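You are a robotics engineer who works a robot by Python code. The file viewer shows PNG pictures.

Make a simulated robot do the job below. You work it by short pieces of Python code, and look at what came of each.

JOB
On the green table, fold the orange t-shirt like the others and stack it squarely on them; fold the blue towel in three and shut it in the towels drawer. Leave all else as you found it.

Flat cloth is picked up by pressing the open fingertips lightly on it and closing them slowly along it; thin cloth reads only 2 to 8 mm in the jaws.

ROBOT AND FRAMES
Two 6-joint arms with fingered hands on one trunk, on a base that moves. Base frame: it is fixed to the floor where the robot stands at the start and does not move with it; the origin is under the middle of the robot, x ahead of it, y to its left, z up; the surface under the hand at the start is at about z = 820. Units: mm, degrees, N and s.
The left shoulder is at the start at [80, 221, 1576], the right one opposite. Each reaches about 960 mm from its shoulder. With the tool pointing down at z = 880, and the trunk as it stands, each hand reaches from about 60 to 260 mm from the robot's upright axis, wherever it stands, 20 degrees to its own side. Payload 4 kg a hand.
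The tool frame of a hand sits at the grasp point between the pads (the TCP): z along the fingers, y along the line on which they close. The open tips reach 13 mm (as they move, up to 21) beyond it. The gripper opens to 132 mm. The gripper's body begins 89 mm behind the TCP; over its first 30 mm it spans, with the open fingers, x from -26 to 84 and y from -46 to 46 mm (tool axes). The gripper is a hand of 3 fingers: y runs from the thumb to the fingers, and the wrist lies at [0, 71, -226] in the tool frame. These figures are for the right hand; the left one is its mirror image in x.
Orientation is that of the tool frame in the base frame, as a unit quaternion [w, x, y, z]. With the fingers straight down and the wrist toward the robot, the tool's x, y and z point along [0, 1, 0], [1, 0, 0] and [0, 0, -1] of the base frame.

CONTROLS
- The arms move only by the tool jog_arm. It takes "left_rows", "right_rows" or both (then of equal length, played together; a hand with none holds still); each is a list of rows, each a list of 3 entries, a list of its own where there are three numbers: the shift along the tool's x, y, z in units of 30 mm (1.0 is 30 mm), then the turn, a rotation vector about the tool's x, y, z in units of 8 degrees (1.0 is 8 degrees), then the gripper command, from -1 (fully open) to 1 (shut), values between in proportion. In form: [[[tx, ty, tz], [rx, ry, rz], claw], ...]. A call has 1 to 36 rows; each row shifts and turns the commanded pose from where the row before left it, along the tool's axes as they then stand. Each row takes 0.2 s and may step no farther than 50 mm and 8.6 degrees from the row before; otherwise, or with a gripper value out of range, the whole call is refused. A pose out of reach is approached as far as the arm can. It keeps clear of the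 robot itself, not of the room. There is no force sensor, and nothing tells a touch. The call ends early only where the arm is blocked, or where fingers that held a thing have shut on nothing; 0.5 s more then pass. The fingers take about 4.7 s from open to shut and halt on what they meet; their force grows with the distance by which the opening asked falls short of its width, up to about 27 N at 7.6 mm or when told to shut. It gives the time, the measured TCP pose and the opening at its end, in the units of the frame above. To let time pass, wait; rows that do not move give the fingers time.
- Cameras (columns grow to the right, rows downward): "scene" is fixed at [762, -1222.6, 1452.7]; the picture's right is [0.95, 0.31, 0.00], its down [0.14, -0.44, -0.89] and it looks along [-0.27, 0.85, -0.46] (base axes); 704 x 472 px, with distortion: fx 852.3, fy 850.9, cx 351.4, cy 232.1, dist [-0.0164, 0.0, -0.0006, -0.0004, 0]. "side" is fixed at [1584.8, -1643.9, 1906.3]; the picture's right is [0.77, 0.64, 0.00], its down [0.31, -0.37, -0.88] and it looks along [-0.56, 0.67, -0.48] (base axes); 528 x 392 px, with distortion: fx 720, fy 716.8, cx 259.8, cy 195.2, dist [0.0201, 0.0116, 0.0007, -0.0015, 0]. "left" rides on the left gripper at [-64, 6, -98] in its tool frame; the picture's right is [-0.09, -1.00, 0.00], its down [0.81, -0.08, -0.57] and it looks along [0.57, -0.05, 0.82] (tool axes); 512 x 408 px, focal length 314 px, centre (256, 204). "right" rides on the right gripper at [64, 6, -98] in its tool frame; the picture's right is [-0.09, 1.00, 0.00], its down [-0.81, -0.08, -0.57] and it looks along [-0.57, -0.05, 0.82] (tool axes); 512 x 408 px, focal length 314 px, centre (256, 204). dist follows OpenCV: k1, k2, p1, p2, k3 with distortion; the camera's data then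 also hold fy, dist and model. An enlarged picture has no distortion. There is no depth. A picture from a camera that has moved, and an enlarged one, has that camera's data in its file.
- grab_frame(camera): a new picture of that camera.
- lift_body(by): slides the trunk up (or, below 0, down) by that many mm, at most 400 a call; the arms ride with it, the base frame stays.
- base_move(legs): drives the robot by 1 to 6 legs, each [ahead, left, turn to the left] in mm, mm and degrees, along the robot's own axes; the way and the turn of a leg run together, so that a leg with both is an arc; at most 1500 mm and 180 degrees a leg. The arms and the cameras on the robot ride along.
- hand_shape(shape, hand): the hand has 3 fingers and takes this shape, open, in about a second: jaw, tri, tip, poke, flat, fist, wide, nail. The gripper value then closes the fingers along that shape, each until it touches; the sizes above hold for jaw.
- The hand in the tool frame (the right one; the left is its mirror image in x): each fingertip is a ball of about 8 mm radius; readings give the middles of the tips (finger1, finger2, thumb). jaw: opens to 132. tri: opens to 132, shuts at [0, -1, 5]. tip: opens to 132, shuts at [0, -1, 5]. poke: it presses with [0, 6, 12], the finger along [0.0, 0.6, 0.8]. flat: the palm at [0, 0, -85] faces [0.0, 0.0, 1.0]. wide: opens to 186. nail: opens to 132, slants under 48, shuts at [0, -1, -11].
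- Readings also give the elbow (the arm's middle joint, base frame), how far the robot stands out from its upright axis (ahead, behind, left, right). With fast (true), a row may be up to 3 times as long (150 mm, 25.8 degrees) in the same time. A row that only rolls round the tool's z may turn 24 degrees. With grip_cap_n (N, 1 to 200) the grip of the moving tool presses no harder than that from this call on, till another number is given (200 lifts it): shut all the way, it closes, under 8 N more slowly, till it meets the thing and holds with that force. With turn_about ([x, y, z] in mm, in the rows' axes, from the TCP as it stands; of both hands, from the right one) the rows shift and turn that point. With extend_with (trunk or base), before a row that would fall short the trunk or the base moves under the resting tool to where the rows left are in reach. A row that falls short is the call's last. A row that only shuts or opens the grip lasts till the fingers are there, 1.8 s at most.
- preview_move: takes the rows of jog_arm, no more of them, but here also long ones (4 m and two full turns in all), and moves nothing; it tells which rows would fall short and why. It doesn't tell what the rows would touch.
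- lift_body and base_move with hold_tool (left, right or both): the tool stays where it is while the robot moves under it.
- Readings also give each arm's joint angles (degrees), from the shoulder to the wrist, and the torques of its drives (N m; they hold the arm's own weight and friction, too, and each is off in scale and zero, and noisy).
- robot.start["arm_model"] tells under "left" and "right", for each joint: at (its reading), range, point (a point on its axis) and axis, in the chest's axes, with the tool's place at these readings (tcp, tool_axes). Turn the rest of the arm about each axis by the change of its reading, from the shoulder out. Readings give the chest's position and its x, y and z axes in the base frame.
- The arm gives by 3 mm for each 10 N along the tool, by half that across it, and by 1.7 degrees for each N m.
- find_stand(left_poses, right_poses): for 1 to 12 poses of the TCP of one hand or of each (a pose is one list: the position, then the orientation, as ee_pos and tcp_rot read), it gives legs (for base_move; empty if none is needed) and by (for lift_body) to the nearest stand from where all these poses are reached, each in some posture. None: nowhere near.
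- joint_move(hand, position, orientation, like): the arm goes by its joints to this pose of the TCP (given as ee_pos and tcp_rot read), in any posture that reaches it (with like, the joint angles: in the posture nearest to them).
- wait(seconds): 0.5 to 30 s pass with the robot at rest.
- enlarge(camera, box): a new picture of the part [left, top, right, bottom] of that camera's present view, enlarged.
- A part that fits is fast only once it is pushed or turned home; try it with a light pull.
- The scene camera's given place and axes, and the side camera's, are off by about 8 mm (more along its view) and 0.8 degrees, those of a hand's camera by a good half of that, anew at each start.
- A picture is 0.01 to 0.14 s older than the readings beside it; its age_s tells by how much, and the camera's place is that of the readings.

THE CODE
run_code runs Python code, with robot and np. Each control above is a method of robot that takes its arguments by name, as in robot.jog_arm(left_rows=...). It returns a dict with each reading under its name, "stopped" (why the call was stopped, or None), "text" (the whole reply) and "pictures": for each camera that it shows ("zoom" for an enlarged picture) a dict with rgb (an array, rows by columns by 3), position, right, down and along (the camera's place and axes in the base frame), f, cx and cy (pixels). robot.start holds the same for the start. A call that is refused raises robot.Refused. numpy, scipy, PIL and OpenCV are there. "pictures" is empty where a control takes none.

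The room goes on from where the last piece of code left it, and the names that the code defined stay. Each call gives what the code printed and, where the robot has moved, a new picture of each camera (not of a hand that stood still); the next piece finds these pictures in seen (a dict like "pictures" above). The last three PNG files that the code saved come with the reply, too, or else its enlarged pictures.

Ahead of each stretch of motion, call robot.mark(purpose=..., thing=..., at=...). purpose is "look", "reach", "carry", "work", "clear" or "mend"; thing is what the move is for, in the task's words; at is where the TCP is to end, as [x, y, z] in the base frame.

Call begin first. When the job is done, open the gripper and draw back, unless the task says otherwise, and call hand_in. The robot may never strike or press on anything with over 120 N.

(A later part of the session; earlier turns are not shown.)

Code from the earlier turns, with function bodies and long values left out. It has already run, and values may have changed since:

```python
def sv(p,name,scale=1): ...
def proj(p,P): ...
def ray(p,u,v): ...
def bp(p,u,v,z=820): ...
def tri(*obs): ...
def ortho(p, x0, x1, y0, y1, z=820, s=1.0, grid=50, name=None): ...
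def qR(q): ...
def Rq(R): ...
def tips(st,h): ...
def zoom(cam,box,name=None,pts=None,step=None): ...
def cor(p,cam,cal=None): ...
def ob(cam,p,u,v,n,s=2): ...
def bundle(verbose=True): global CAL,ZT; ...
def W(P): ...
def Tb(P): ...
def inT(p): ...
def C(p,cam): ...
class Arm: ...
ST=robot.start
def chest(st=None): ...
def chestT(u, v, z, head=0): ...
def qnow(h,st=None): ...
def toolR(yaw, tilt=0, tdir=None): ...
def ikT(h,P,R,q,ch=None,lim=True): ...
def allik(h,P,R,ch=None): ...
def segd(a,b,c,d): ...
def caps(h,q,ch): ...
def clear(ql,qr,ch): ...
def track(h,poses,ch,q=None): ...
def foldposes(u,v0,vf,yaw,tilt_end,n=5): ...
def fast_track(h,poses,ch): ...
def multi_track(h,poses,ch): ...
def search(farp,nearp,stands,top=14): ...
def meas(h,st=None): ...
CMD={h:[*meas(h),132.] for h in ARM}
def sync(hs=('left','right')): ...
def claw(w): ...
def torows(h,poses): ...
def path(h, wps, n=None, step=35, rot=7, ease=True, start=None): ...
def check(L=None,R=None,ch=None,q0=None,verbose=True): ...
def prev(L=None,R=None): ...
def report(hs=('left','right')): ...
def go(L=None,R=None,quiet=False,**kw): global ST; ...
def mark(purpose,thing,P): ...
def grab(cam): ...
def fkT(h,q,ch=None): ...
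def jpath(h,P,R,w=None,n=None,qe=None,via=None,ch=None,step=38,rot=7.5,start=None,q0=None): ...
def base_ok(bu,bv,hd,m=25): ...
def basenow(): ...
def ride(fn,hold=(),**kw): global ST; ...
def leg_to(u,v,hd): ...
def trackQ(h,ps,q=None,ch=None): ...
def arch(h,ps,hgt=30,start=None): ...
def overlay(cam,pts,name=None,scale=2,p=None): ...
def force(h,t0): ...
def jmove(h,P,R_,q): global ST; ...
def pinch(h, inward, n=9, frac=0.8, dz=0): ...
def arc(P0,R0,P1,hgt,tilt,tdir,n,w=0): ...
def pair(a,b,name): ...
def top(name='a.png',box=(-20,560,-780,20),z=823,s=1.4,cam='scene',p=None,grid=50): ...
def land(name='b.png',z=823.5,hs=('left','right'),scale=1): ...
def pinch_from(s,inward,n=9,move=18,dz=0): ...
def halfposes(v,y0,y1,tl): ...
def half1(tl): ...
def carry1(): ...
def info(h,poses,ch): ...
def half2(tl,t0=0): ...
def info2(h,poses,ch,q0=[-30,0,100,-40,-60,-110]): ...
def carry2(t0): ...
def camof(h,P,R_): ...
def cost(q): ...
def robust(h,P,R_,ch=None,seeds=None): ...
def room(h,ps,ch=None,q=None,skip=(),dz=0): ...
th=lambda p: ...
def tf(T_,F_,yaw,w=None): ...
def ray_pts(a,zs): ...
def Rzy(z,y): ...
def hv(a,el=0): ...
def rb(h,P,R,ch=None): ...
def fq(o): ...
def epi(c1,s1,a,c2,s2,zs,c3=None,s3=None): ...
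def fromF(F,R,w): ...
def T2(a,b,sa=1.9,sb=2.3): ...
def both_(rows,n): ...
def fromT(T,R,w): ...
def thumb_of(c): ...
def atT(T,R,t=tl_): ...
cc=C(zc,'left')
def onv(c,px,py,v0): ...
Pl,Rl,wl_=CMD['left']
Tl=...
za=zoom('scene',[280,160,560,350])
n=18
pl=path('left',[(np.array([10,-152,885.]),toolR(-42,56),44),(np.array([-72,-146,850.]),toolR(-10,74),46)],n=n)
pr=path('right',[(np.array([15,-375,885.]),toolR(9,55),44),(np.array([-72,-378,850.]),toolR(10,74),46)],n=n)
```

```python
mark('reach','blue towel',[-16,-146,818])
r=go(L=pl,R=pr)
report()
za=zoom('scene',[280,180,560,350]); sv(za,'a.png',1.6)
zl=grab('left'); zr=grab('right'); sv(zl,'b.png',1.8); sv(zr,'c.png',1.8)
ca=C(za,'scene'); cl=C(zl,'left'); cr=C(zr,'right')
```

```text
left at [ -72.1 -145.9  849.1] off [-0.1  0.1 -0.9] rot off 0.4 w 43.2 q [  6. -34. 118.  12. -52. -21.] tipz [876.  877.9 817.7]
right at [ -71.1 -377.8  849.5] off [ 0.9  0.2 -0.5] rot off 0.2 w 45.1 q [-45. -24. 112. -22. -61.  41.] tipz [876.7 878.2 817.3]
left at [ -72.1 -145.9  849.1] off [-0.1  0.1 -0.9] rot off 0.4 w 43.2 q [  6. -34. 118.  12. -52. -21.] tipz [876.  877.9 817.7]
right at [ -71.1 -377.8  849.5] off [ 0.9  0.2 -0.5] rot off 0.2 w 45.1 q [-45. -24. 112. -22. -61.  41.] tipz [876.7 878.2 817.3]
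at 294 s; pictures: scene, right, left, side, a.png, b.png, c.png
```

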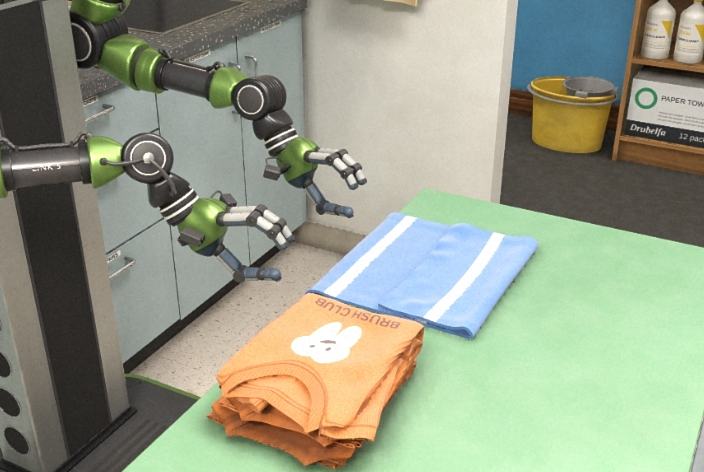

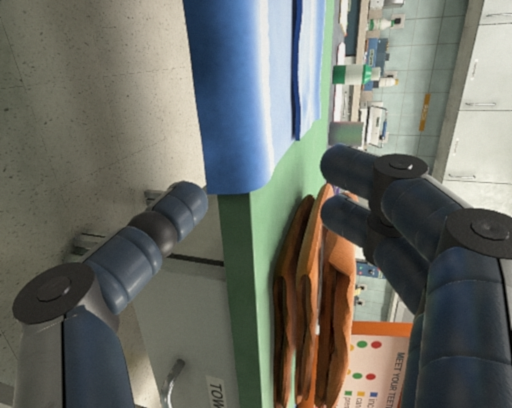

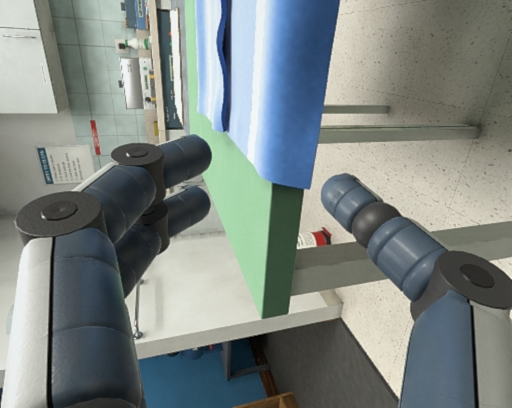

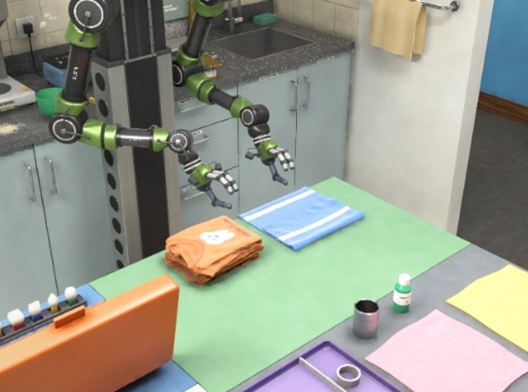

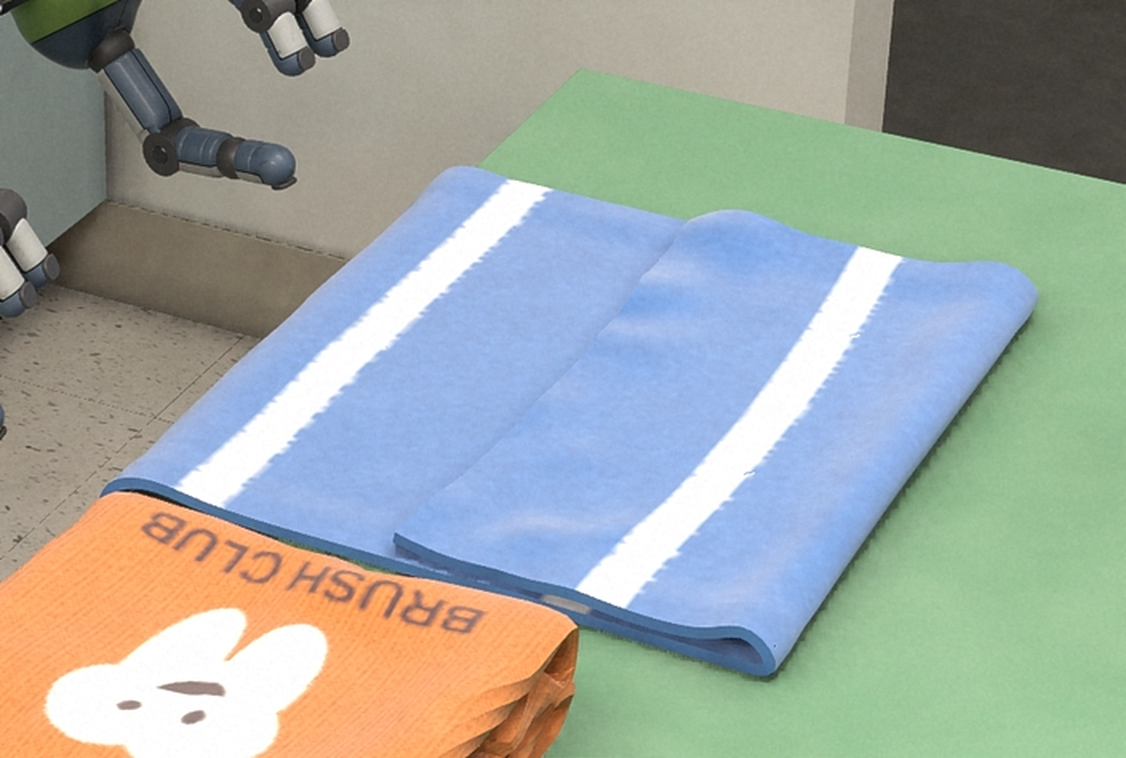

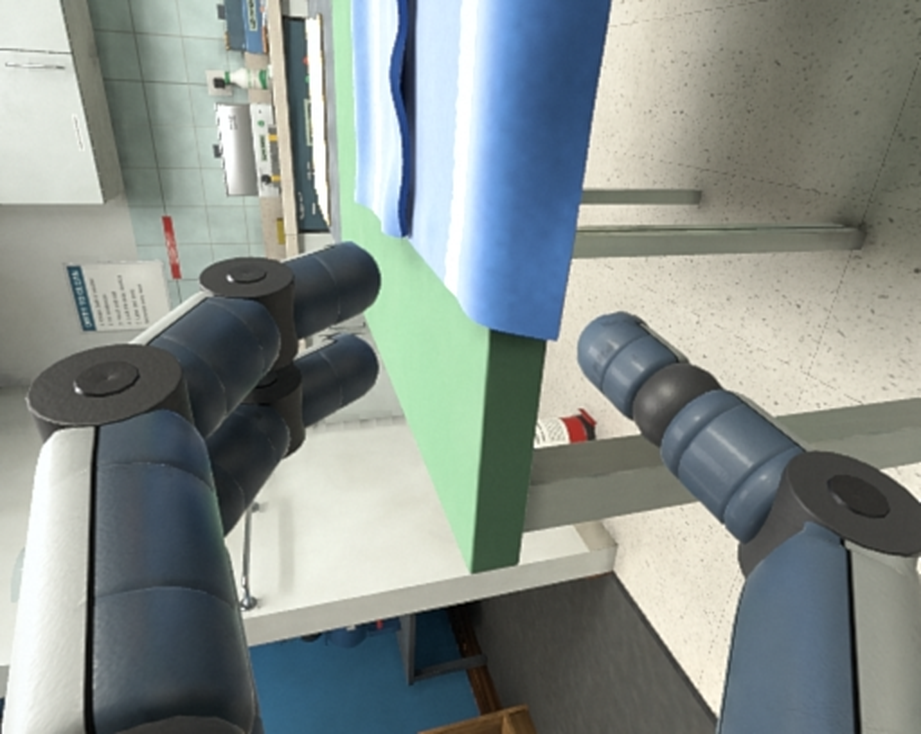

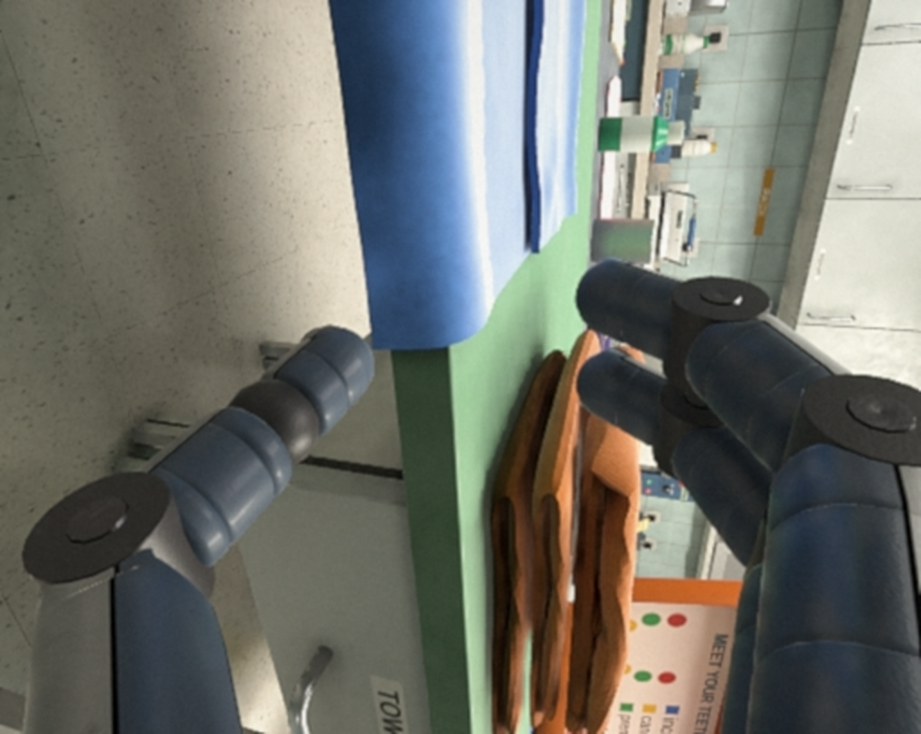

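```python
def onu(c,px,py,u0):
    p1=bp(c,px,py,700); o=np.array(c['position'],float); d_=p1-o
    return o+d_*((u0-o[0])/d_[0])
print('cam',np.round(cl['position']),np.round(cr['position']))
print('table edge L top/bot',np.round(onu(cl,490/1.8,335/1.8,0),1),np.round(onu(cl,545/1.8,343/1.8,0),1),np.round(onu(cl,472/1.8,572/1.8,0),1))
print('table edge R top/bot',np.round(onu(cr,449/1.8,350/1.8,0),1),np.round(onu(cr,391/1.8,350/1.8,0),1))
for a in [(557,340),(520,335),(490,328),(465,312),(447,288)]:
    print('L',a,[np.round(onv(cl,a[0]/1.8,a[1]/1.8,v0),1) for v0 in (-121,-124)])
for a in [(373,349),(410,349),(450,347),(478,335),(492,305)]:
    print('R',a,[np.round(onv(cr,a[0]/1.8,a[1]/1.8,v0),1) for v0 in (-401,-404)])
for a in [(557,340),(608,5)]: print('Ledge',[np.round(onu(cl,a[0]/1.8,a[1]/1.8,u0),1) for u0 in (-10,-20,-28)])
for a in [(373,349),(330,5)]: print('Redge',[np.round(onu(cr,a[0]/1.8,a[1]/1.8,u0),1) for u0 in (-10,-20,-28)])
top('a.png',(-60,300,-450,-80),z=826,s=2.4,cam='scene')
```

```text
cam [-179. -195.  887.] [-176. -325.  883.]
table edge L top/bot [   0.  -117.7  819.1] [   0.  -112.7  796.6] [  0.   -2.  819.7]
table edge R top/bot [   0.  -408.2  820.6] [   0.  -410.3  797.5]
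L (557, 340) [array([ -16.3, -121. ,  800.4]), array([ -22.9, -124. ,  803.9])]
L (520, 335) [array([  -9.6, -121. ,  811.5]), array([ -16.4, -124. ,  814.5])]
L (490, 328) [array([  -1.3, -121. ,  819.8]), array([  -8.5, -124. ,  822.5])]
L (465, 312) [array([  16.4, -121. ,  823.8]), array([   8.5, -124. ,  826.3])]
L (447, 288) [array([  46.7, -121. ,  822.6]), array([  37.6, -124. ,  825.2])]
R (373, 349) [array([ -19.6, -401. ,  800.4]), array([ -13.4, -404. ,  797.2])]
R (410, 349) [array([ -17.2, -401. ,  812.8]), array([ -10.9, -404. ,  810.1])]
R (450, 347) [array([ -13. , -401. ,  825.5]), array([  -6.5, -404. ,  823.3])]
R (478, 335) [array([  -1.2, -401. ,  832. ]), array([   5.8, -404. ,  830. ])]
R (492, 305) [array([  29.7, -401. ,  829.2]), array([  37.9, -404. ,  827.1])]
Ledge [array([ -10. , -118.1,  797. ]), array([ -20. , -122.7,  802.4]), array([ -28. , -126.3,  806.6])]
Ledge [array([ -10. , -220.8,  794.2]), array([ -20. , -219.3,  799.7]), array([ -28. , -218.1,  804.1])]
Redge [array([ -10. , -405.7,  795.4]), array([ -20. , -400.8,  800.6]), array([ -28. , -396.9,  804.8])]
Redge [array([ -10. , -301.3,  795.1]), array([ -20. , -302.7,  800.4]), array([ -28. , -303.9,  804.6])]
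at 294 s; pictures: a.png
```

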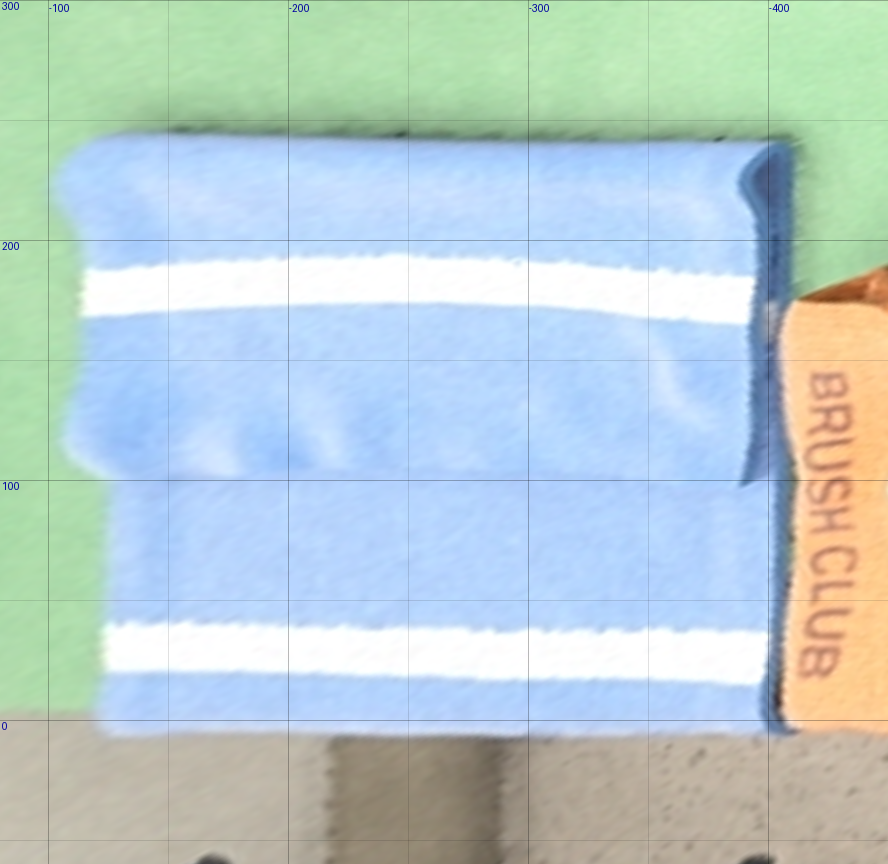

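```python
print(ST['left_fingertips'],ST['right_fingertips'])
out={}
for h,vg,yaw in (('left',-147,-10),('right',-378,10)):
    RB=toolR(yaw,80)
    a=path(h,[(fromT([-62,vg,792],toolR(yaw,77),45),toolR(yaw,77),45),(fromT([-35,vg,785],RB,45),RB,45),(fromT([-9,vg,786],RB,45),RB,45)],n=9)
    for (u,z,w) in [(-8,789,45),(-11,793,42),(-15,797,39),(-18,802,35),(-19,807,31),(-17,811,28),(-13,814,25)]:
        a.append((fromT([u,vg,z],RB,w),RB,w))
    out[h]=a
check(out['left'],out['right']); print(room('right',out['right']),room('left',out['left']))
print([np.round(thumb_of(c)[[0,2]]).tolist() for c in out['left']])
prev(out['left'],out['right'])
```

```text
[[-11.7, 29.4, 5.0], [12.6, 31.7, 5.9], [-0.6, -31.1, 5.3]] [[12.0, 29.7, 5.1], [-12.1, 31.3, 5.1], [-0.2, -32.3, 4.1]]
left n 16 err 0.2 margin 30 max dq [1. 2. 3. 1. 3. 2.] end [  4. -26. 107.  13. -44. -21.]
right n 16 err 0.2 margin 36 max dq [2. 1. 3. 1. 3. 2.] end [-37. -18. 102. -22. -49.  36.]
clear 93 at row 3
right room {'table': (-14, 9)}
left room {'table': (-14, 9)}
-14 -14
[[-75.0, 813.0], [-71.0, 803.0], [-65.0, 794.0], [-57.0, 790.0], [-46.0, 786.0], [-34.0, 785.0], [-24.0, 785.0], [-14.0, 786.0], [-9.0, 786.0], [-8.0, 789.0], [-11.0, 793.0], [-15.0, 797.0], [-18.0, 802.0], [-19.0, 807.0], [-17.0, 811.0], [-13.0, 814.0]]
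every row is in reach
left fingertips at the last pose, as now bent (base frame): [[429.0, -36.0, 863.0], [438.0, -14.0, 864.0], [423.0, -22.0, 803.0]]
right fingertips at the last pose, as now bent (base frame): [[396.0, -238.0, 864.0], [396.0, -262.0, 865.0], [385.0, -250.0, 803.0]]
at 294 s; pictures: scene, side
```

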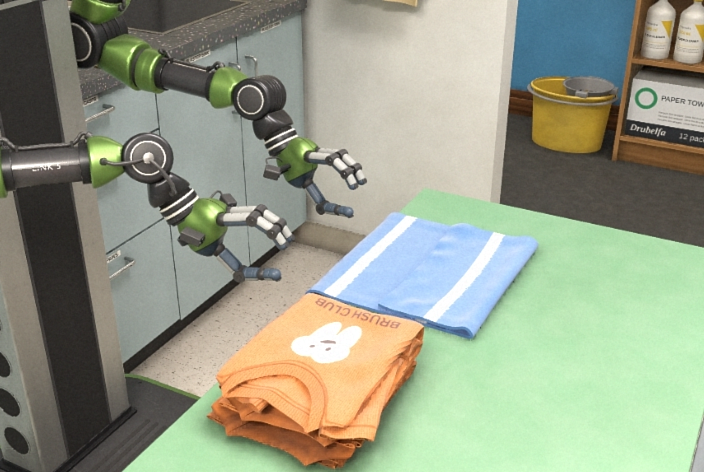

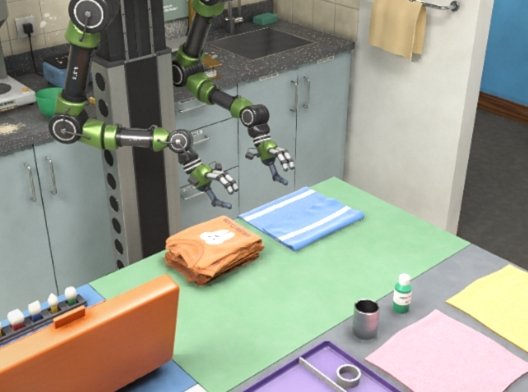

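```python
r=go(L=out['left'],R=out['right'])
report()
za=zoom('scene',[280,190,440,310]); sv(za,'a.png',1.6)
```

```text
left at [ -12.9 -146.2  834.3] off [ 0.4  0.7 -1.1] rot off 0.1 w 23.7 q [  5. -26. 108.  14. -44. -22.] tipz [853. 853. 813.]
right at [ -12.  -377.8  835.2] off [ 1.2  0.3 -0.2] rot off 0.2 w 25.3 q [-38. -18. 102. -23. -50.  37.] tipz [853.5 854.4 813.8]
left at [ -12.9 -146.2  834.3] off [ 0.4  0.7 -1.1] rot off 0.1 w 23.7 q [  5. -26. 108.  14. -44. -22.] tipz [853. 853. 813.]
right at [ -12.  -377.8  835.2] off [ 1.2  0.3 -0.2] rot off 0.2 w 25.3 q [-38. -18. 102. -23. -50.  37.] tipz [853.5 854.4 813.8]
at 298 s; pictures: scene, right, left, side, a.png
```

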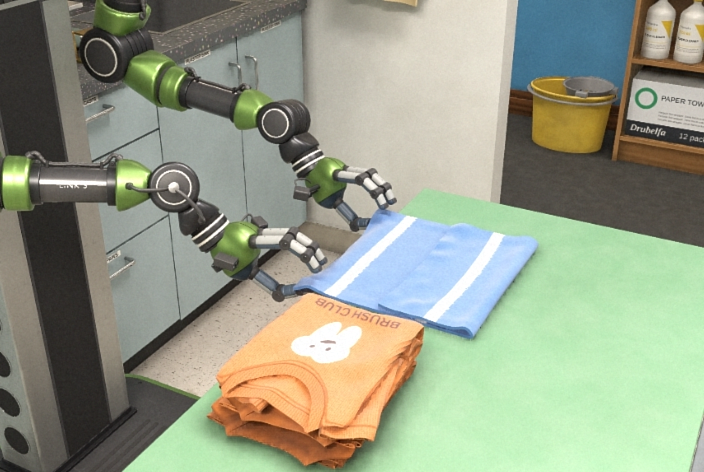

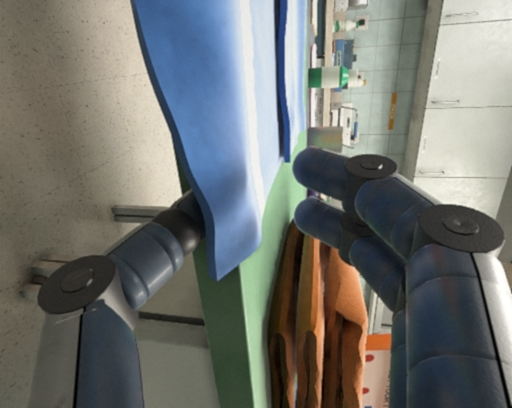

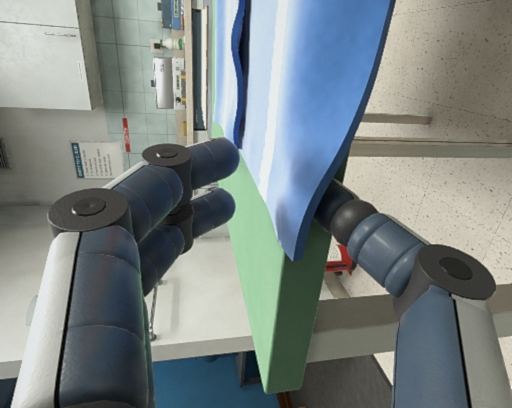

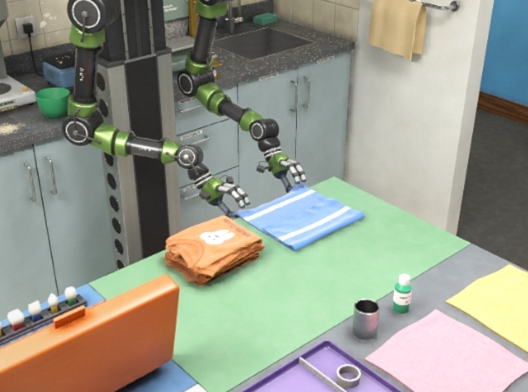

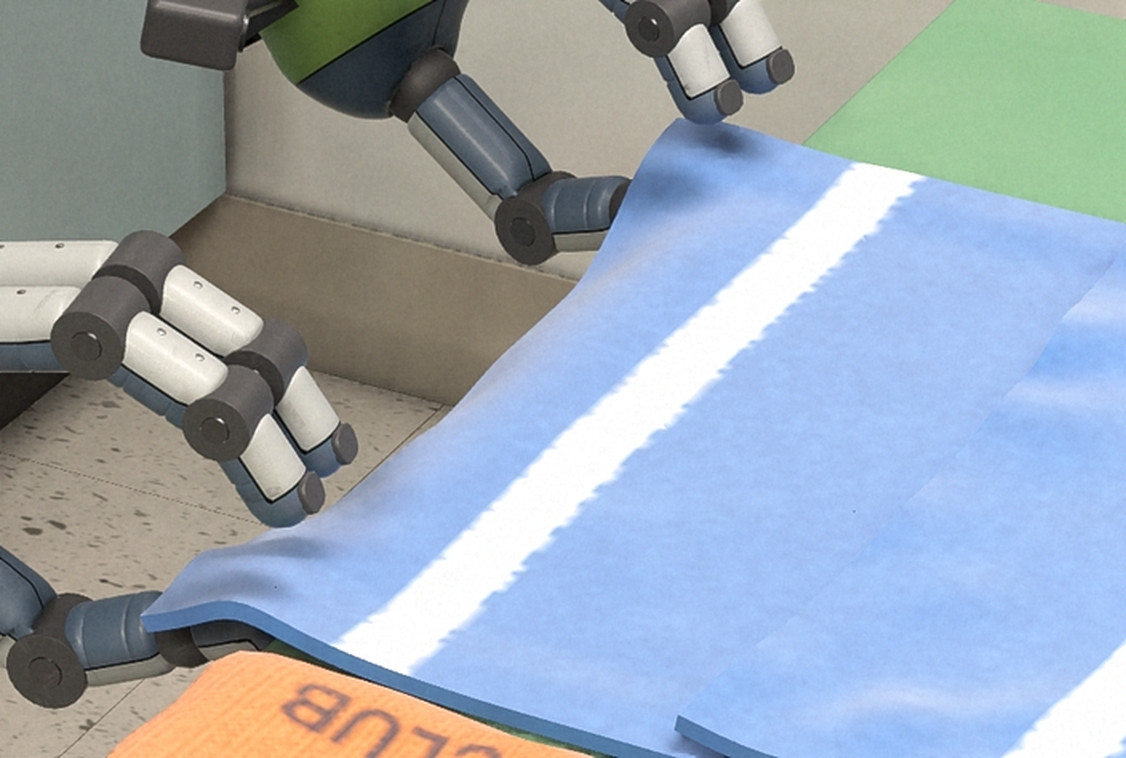

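```python
cl_={}; fo={}
for h,vg,yaw,sg in (('left',-147,-10,-1),('right',-378,10,1)):
    RB=CMD[h][1]
    a=[(fromT([-13,vg,814+4*(1-w/25)],RB,w),RB,w) for w in (20,15,10,5,0,0)]
    cl_[h]=a
    v2=vg+sg*1.5
    wp=[(np.array([-6,v2,855.]),toolR(yaw,72),0),(np.array([22,v2,893.]),toolR(yaw,58),0),(np.array([64,v2,916.]),toolR(yaw,47),0),(np.array([110,v2,917.]),toolR(yaw,41),0),(np.array([152,v2,896.]),toolR(yaw,34),0),(np.array([181,v2,862.]),toolR(yaw,27),0)]
    fo[h]=path(h,wp,n=24,start=a[-1])
check(cl_['left']+fo['left'],cl_['right']+fo['right']); print(room('right',fo['right']),room('left',fo['left']))
print(np.round(cl_['left'][-1][0]))
prev(cl_['left']+fo['left'],cl_['right']+fo['right'])
```

```text
left n 30 err 0.1 margin 0 max dq [1. 4. 5. 2. 6. 2.] end [  -2.   30.   68.   -2. -112.   -9.]
right n 30 err 0.1 margin 3 max dq [1. 3. 6. 3. 5. 3.] end [ -18.   36.   58.    2. -107.    8.]
clear 72 at row 30
right room {'table': (-3, 0)}
left room {'table': (-3, 0)}
-3 -3
[ -15. -147.  827.]
every row is in reach
left fingertips at the last pose, as now bent (base frame): [[630.0, -74.0, 866.0], [638.0, -51.0, 866.0], [599.0, -50.0, 848.0]]
right fingertips at the last pose, as now bent (base frame): [[598.0, -268.0, 867.0], [598.0, -292.0, 867.0], [561.0, -281.0, 849.0]]
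at 298 s; pictures: scene, side
```

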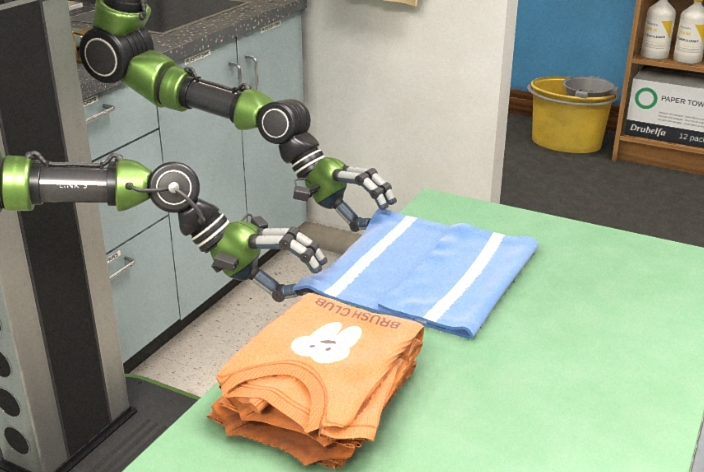

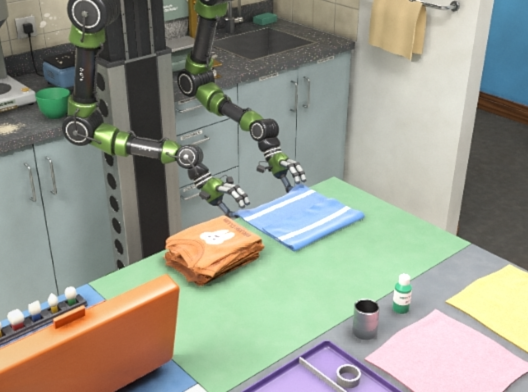

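```python
r=go(L=cl_['left'],R=cl_['right'])
report(); print(ST['left_fingertips'],ST['right_fingertips'])
for h,vg,yaw,sg in (('left',-147,-10,-1),('right',-378,10,1)):
    v2=vg+sg*1.5
    wp=[(np.array([-6,v2,855.]),toolR(yaw,73),0),(np.array([22,v2,893.]),toolR(yaw,61),0),(np.array([64,v2,916.]),toolR(yaw,52),0),(np.array([110,v2,917.]),toolR(yaw,46),0),(np.array([152,v2,896.]),toolR(yaw,38),0),(np.array([181,v2,863.]),toolR(yaw,30),0)]
    fo[h]=path(h,wp,n=24)
check(fo['left'],fo['right'])
za=zoom('scene',[280,190,440,310]); sv(za,'a.png',1.6)
```

```text
left at [ -15.5 -145.8  826. ] off [-0.1  0.8 -1.1] rot off 0.1 w 0.0 q [  5. -26. 106.  14. -42. -23.] tipz [831.1 831.  813.9]
right at [ -13.6 -378.   826.6] off [ 1.8  0.4 -0.5] rot off 0.2 w 10.9 q [-38. -18. 101. -23. -49.  38.] tipz [833.6 833.8 818.5]
left at [ -15.5 -145.8  826. ] off [-0.1  0.8 -1.1] rot off 0.1 w 0.0 q [  5. -26. 106.  14. -42. -23.] tipz [831.1 831.  813.9]
right at [ -13.6 -378.   826.6] off [ 1.8  0.4 -0.5] rot off 0.2 w 10.9 q [-38. -18. 101. -23. -49.  38.] tipz [833.6 833.8 818.5]
[[-12.0, 6.3, 6.5], [11.9, 6.1, 5.6], [0.2, -11.3, 5.5]] [[11.4, 7.6, 3.0], [-11.6, 7.9, 3.1], [-0.3, -8.0, 1.0]]
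left n 24 err 0.2 margin 4 max dq [1. 3. 5. 2. 6. 3.] end [  -1.   28.   72.   -2. -110.   -9.]
right n 24 err 0.0 margin 7 max dq [1. 3. 6. 3. 5. 3.] end [ -18.   34.   62.    2. -106.    8.]
clear 73 at row 24
at 300 s; pictures: scene, right, left, side, a.png
```

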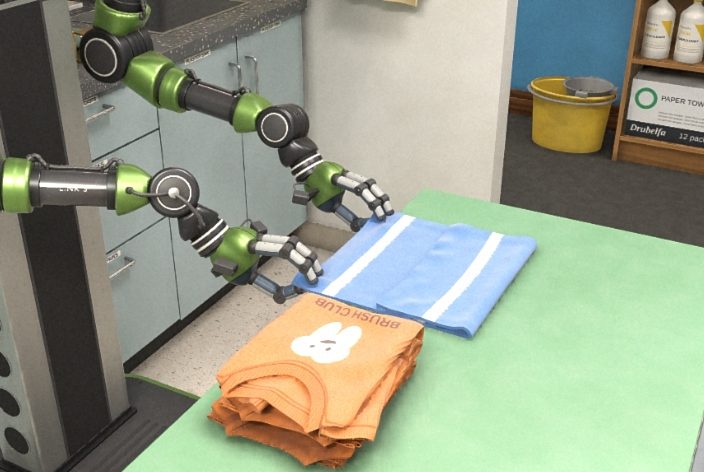

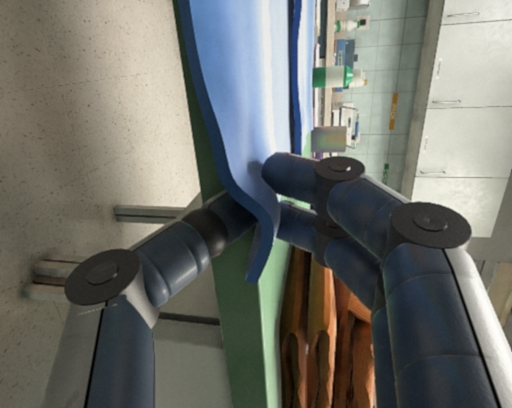

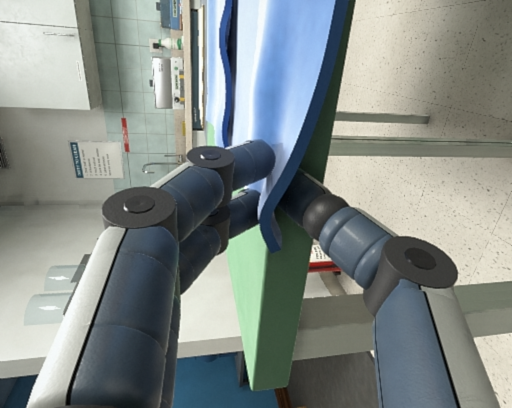

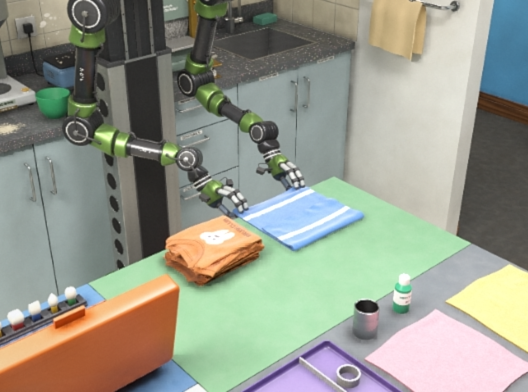

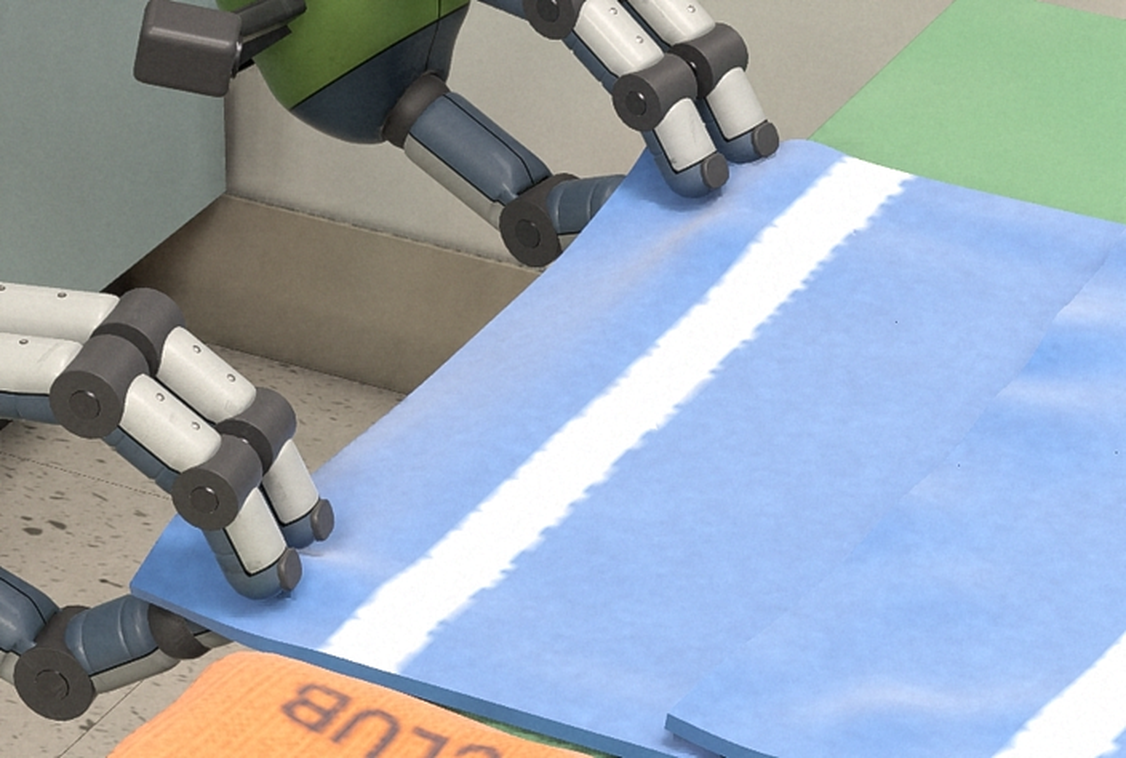

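```python
g=robot.grab_frame(camera='left')
print({k:v for k,v in g.items() if k.startswith('left') and 'joint' not in k})
zc=zoom('left',[190,110,370,270]); sv(zc,'c.png',1.6)
```

```text
{}
at 300 s; pictures: c.png
```

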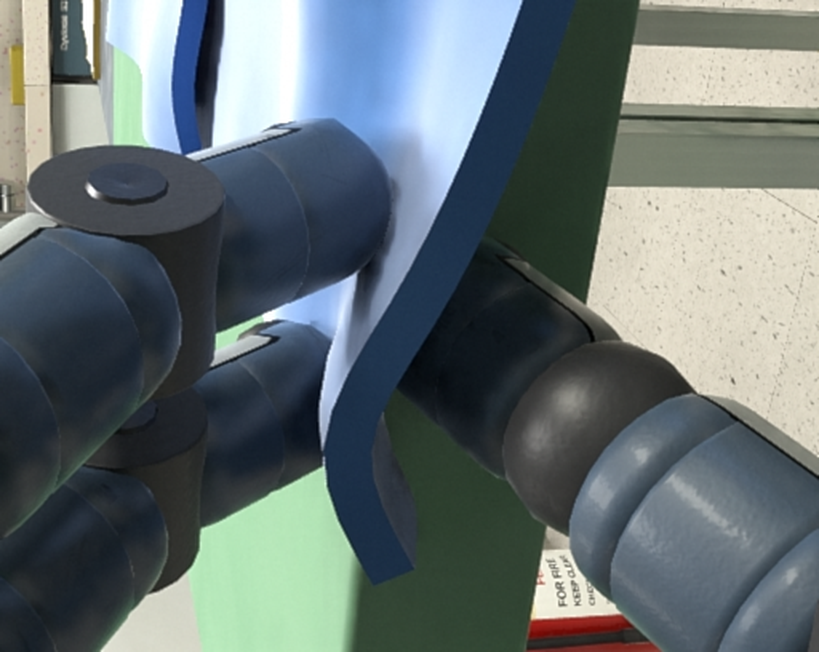

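```python
print([np.round(c[0]).tolist() for c in fo['left'][:5]])
mark('work','blue towel',fo['left'][-1][0])
r=go(L=fo['left'][:3],R=fo['right'][:3])
report(); print(ST['left_fingertips'],ST['right_fingertips'])
```

```text
[[-14.0, -147.0, 832.0], [-12.0, -148.0, 841.0], [-8.0, -148.0, 851.0], [-4.0, -148.0, 860.0], [1.0, -148.0, 868.0]]
left at [  -7.6 -148.3  849.6] off [ 0.4  0.2 -1.1] rot off 0.1 w 0.0 q [  4. -25. 113.   9. -55. -16.] tipz [852.9 853.7 841.8]
right at [  -6.2 -376.   850.1] off [ 1.7  0.6 -0.6] rot off 0.1 w 10.9 q [-36. -17. 107. -16. -60.  30.] tipz [856.6 856.8 842.1]
left at [  -7.6 -148.3  849.6] off [ 0.4  0.2 -1.1] rot off 0.1 w 0.0 q [  4. -25. 113.   9. -55. -16.] tipz [852.9 853.7 841.8]
right at [  -6.2 -376.   850.1] off [ 1.7  0.6 -0.6] rot off 0.1 w 10.9 q [-36. -17. 107. -16. -60.  30.] tipz [856.6 856.8 842.1]
[[-12.3, 5.3, 6.6], [12.0, 5.7, 5.1], [0.3, -6.7, 5.0]] [[11.4, 7.6, 3.0], [-11.6, 7.9, 3.1], [-0.3, -8.0, 1.0]]
at 301 s; pictures: scene, right, left, side
```

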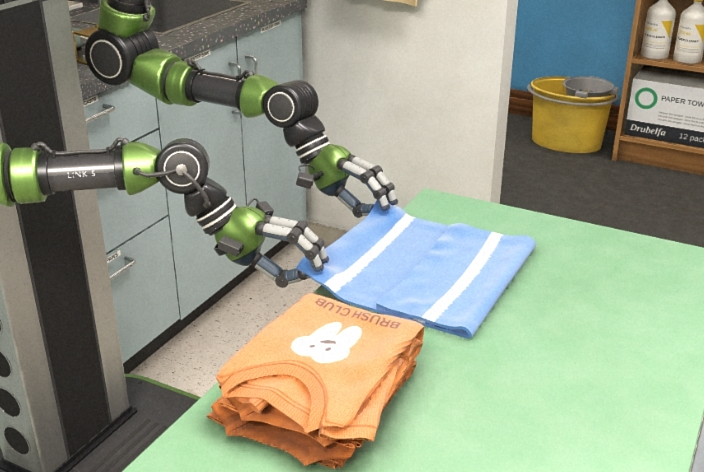

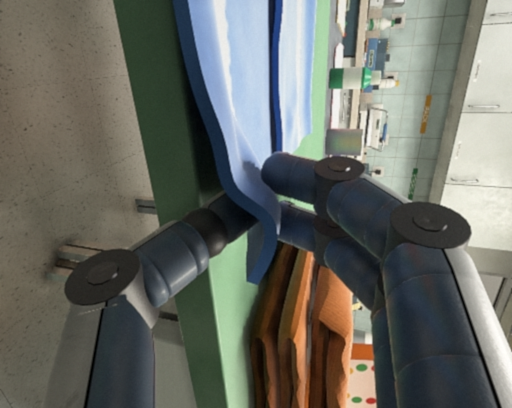

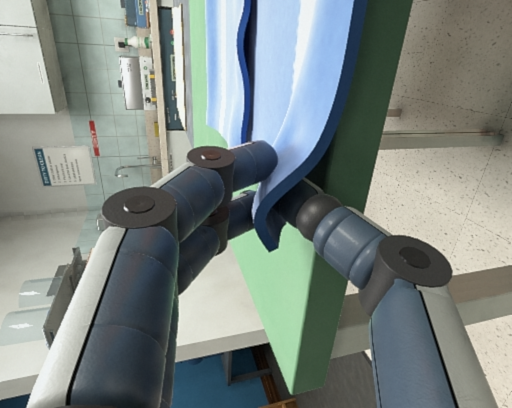

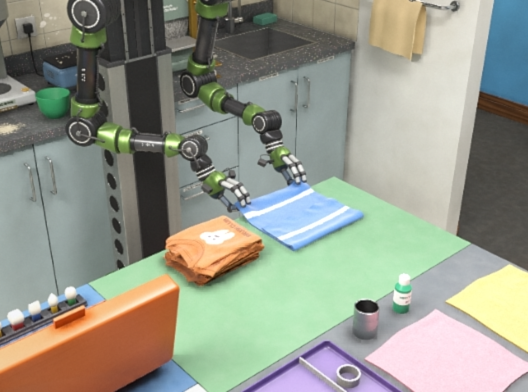

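```python
r=go(L=fo['left'][3:],R=fo['right'][3:])
report(); print(ST['left_fingertips'],ST['right_fingertips'])
za=zoom('scene',[340,190,560,350]); sv(za,'b.png',1.8)
top('a.png',(0,300,-450,-80),z=836,s=2.4,cam='side')
```

```text
left at [ 181.4 -148.3  862.1] off [ 0.4  0.2 -0.9] rot off 0.1 w 0.0 q [  -1.   27.   74.   -2. -110.   -9.] tipz [859.  860.5 854.4]
right at [ 182.5 -375.1  862.4] off [ 1.5  1.4 -0.6] rot off 0.3 w 9.9 q [ -19.   33.   64.    1. -107.    9.] tipz [864.3 863.3 857.5]
left at [ 181.4 -148.3  862.1] off [ 0.4  0.2 -0.9] rot off 0.1 w 0.0 q [  -1.   27.   74.   -2. -110.   -9.] tipz [859.  860.5 854.4]
right at [ 182.5 -375.1  862.4] off [ 1.5  1.4 -0.6] rot off 0.3 w 9.9 q [ -19.   33.   64.    1. -107.    9.] tipz [864.3 863.3 857.5]
[[-12.3, 5.3, 6.6], [12.0, 5.7, 5.1], [0.3, -6.7, 5.0]] [[11.8, 6.2, 1.4], [-12.2, 6.5, 2.7], [-0.3, -8.0, 1.0]]
at 308 s; pictures: scene, right, left, side, b.png, a.png
```

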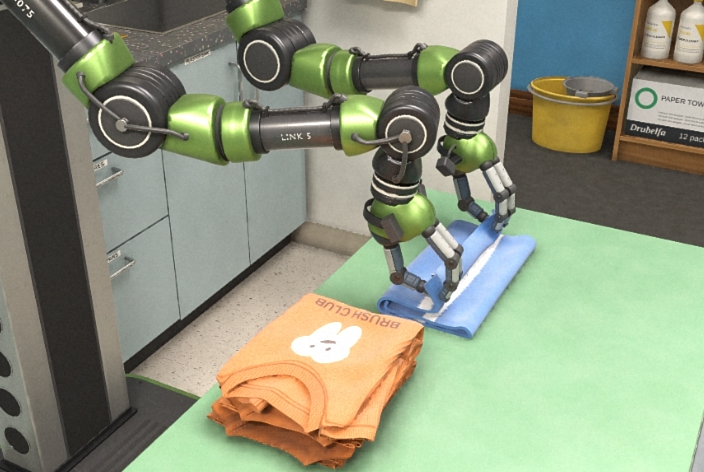

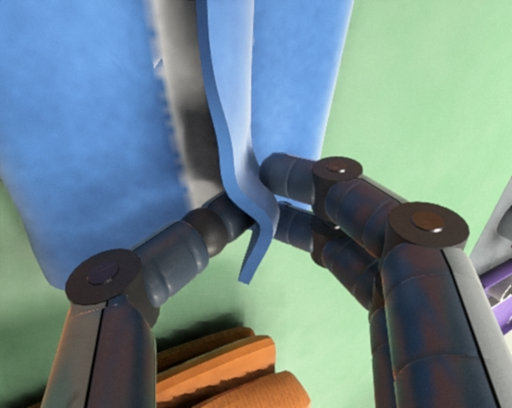

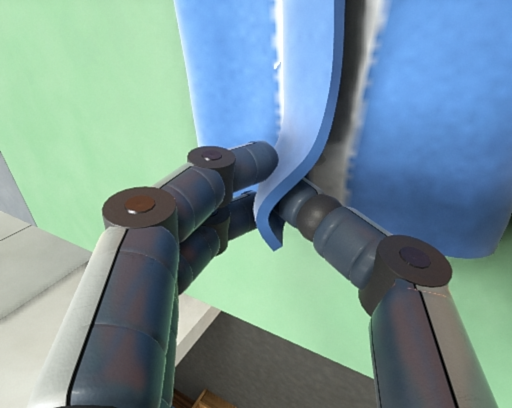

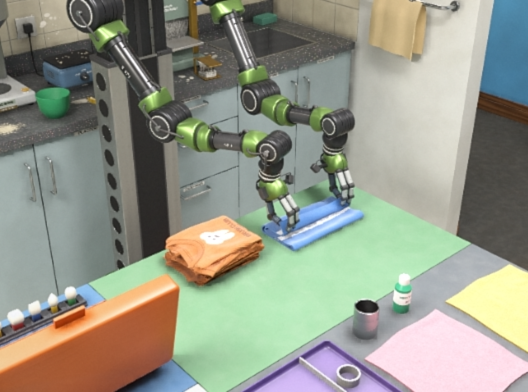

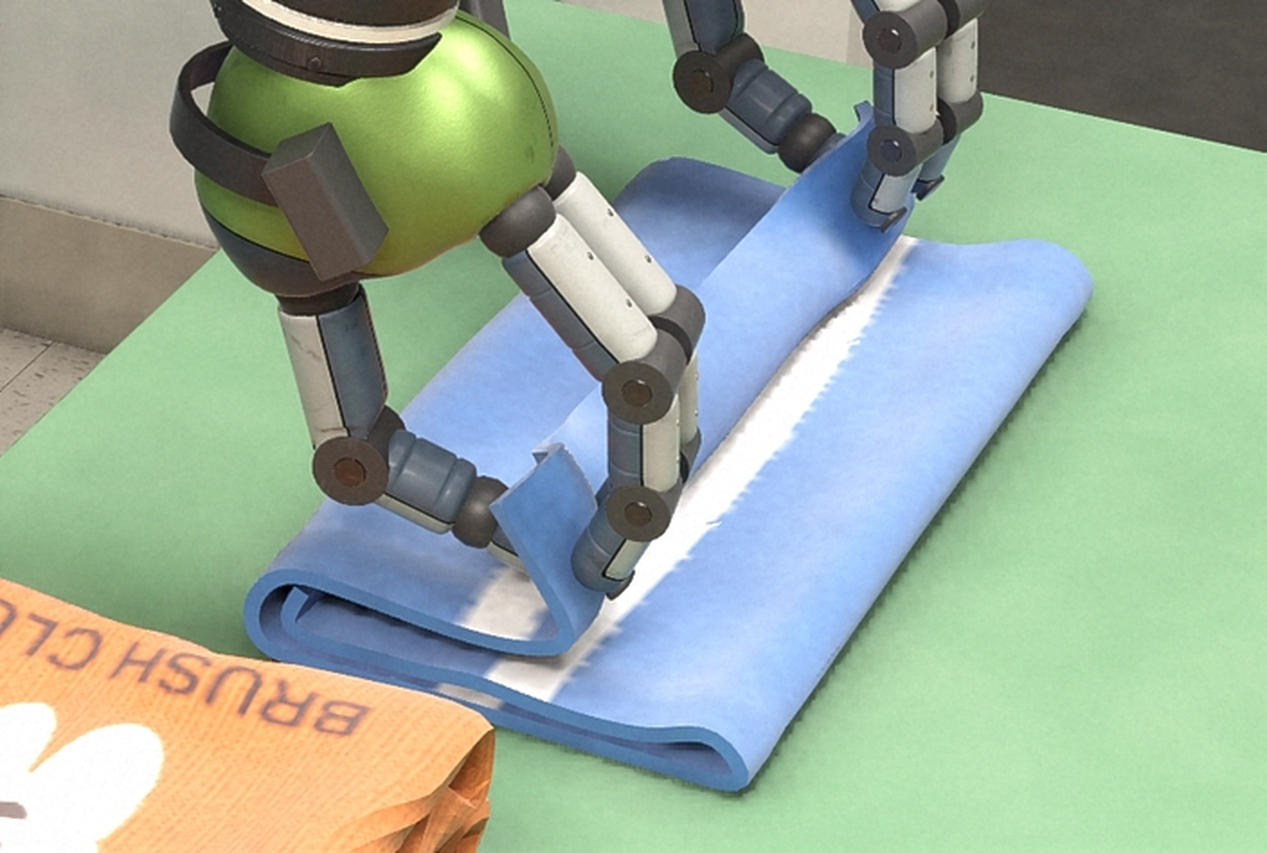

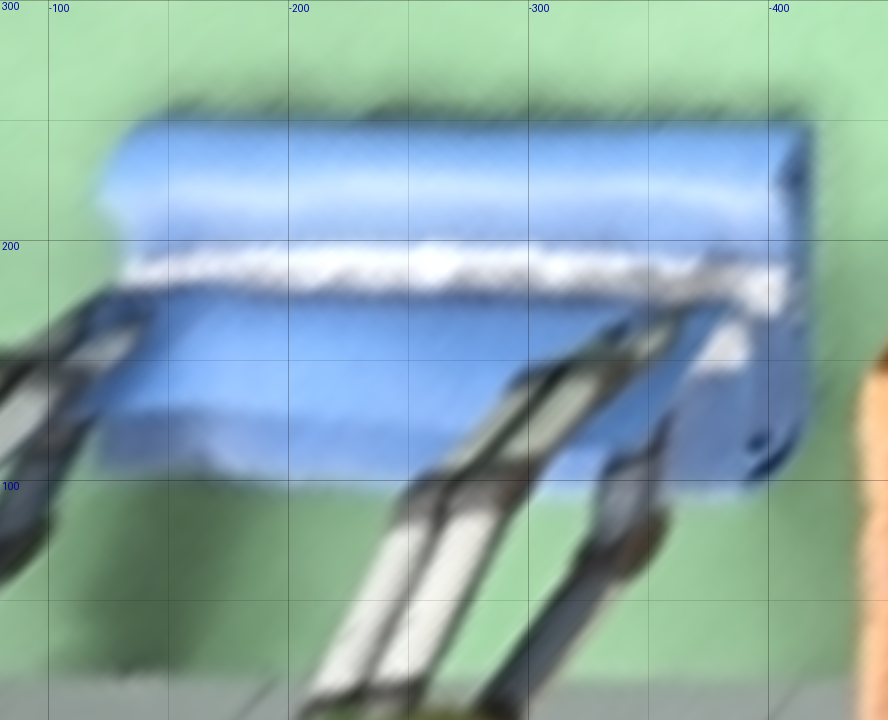

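```python
out={}
for h,yaw in (('left',-10),('right',10)):
    P0,R0,w0=CMD[h]; T0=thumb_of([P0,R0,0]); print(T0)
    a=[(fromT(T0+np.array([du_,0,0]),R0,w),R0,w) for du_,w in zip([0,0,1,3,6],[6,12,18,24,30])]
    R1=toolR(yaw,34); R2=toolR(yaw,38)
    wp=[(fromT([205,T0[1],855],R1,40),R1,40),(fromT([228,T0[1],857],R1,46),R1,46),(fromT([238,T0[1],875],R2,48),R2,48)]
    out[h]=a+path(h,wp,n=8,start=a[-1])
check(out['left'],out['right']); print(room('right',out['right']),room('left',out['left']))
prev(out['left'],out['right'])
```

```text
[ 175.72 -147.57  855.29]
[ 175.72 -377.43  855.29]
left n 13 err 0.2 margin 5 max dq [0. 2. 4. 0. 2. 0.] end [  -1.   37.   61.   -0. -100.   -9.]
right n 13 err 0.2 margin 9 max dq [0. 3. 5. 0. 2. 0.] end [-17.  43.  51.   0. -96.   7.]
clear 69 at row 5
right room {'table': (22, 0)}
left room {'table': (22, 0)}
22 22
every row is in reach
left fingertips at the last pose, as now bent (base frame): [[697.0, -86.0, 896.0], [704.0, -64.0, 896.0], [691.0, -72.0, 889.0]]
right fingertips at the last pose, as now bent (base frame): [[664.0, -279.0, 901.0], [665.0, -303.0, 900.0], [652.0, -291.0, 893.0]]
at 308 s; pictures: scene, side
```

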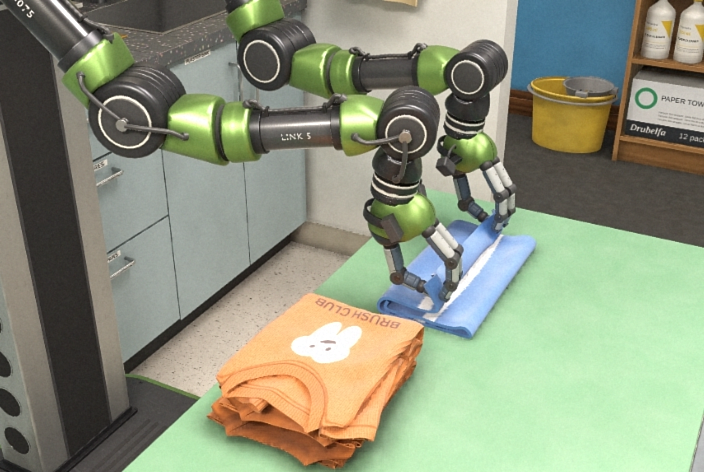

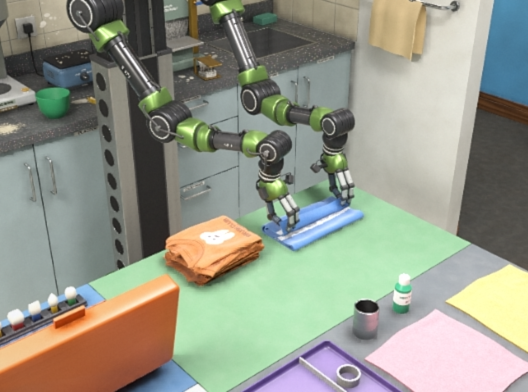

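```python
mark('clear','blue towel',out['left'][-1][0])
r=go(L=out['left'],R=out['right'])
report()
za=zoom('scene',[340,190,560,350]); sv(za,'b.png',1.8)
top('a.png',(0,300,-450,-80),z=840,s=2.4,cam='scene')
```

```text
left at [ 261.4 -151.1  897. ] off [ 0.6  0.5 -1.2] rot off 0.3 w 46.4 q [  -1.   36.   62.   -0. -101.   -9.] tipz [912.4 911.8 873.2]
right at [ 262.4 -372.6  897.6] off [ 1.6  0.8 -0.6] rot off 0.2 w 46.4 q [-17.  43.  52.   0. -96.   7.] tipz [912.4 912.5 874.7]
left at [ 261.4 -151.1  897. ] off [ 0.6  0.5 -1.2] rot off 0.3 w 46.4 q [  -1.   36.   62.   -0. -101.   -9.] tipz [912.4 911.8 873.2]
right at [ 262.4 -372.6  897.6] off [ 1.6  0.8 -0.6] rot off 0.2 w 46.4 q [-17.  43.  52.   0. -96.   7.] tipz [912.4 912.5 874.7]
at 311 s; pictures: scene, right, left, side, b.png, a.png
```

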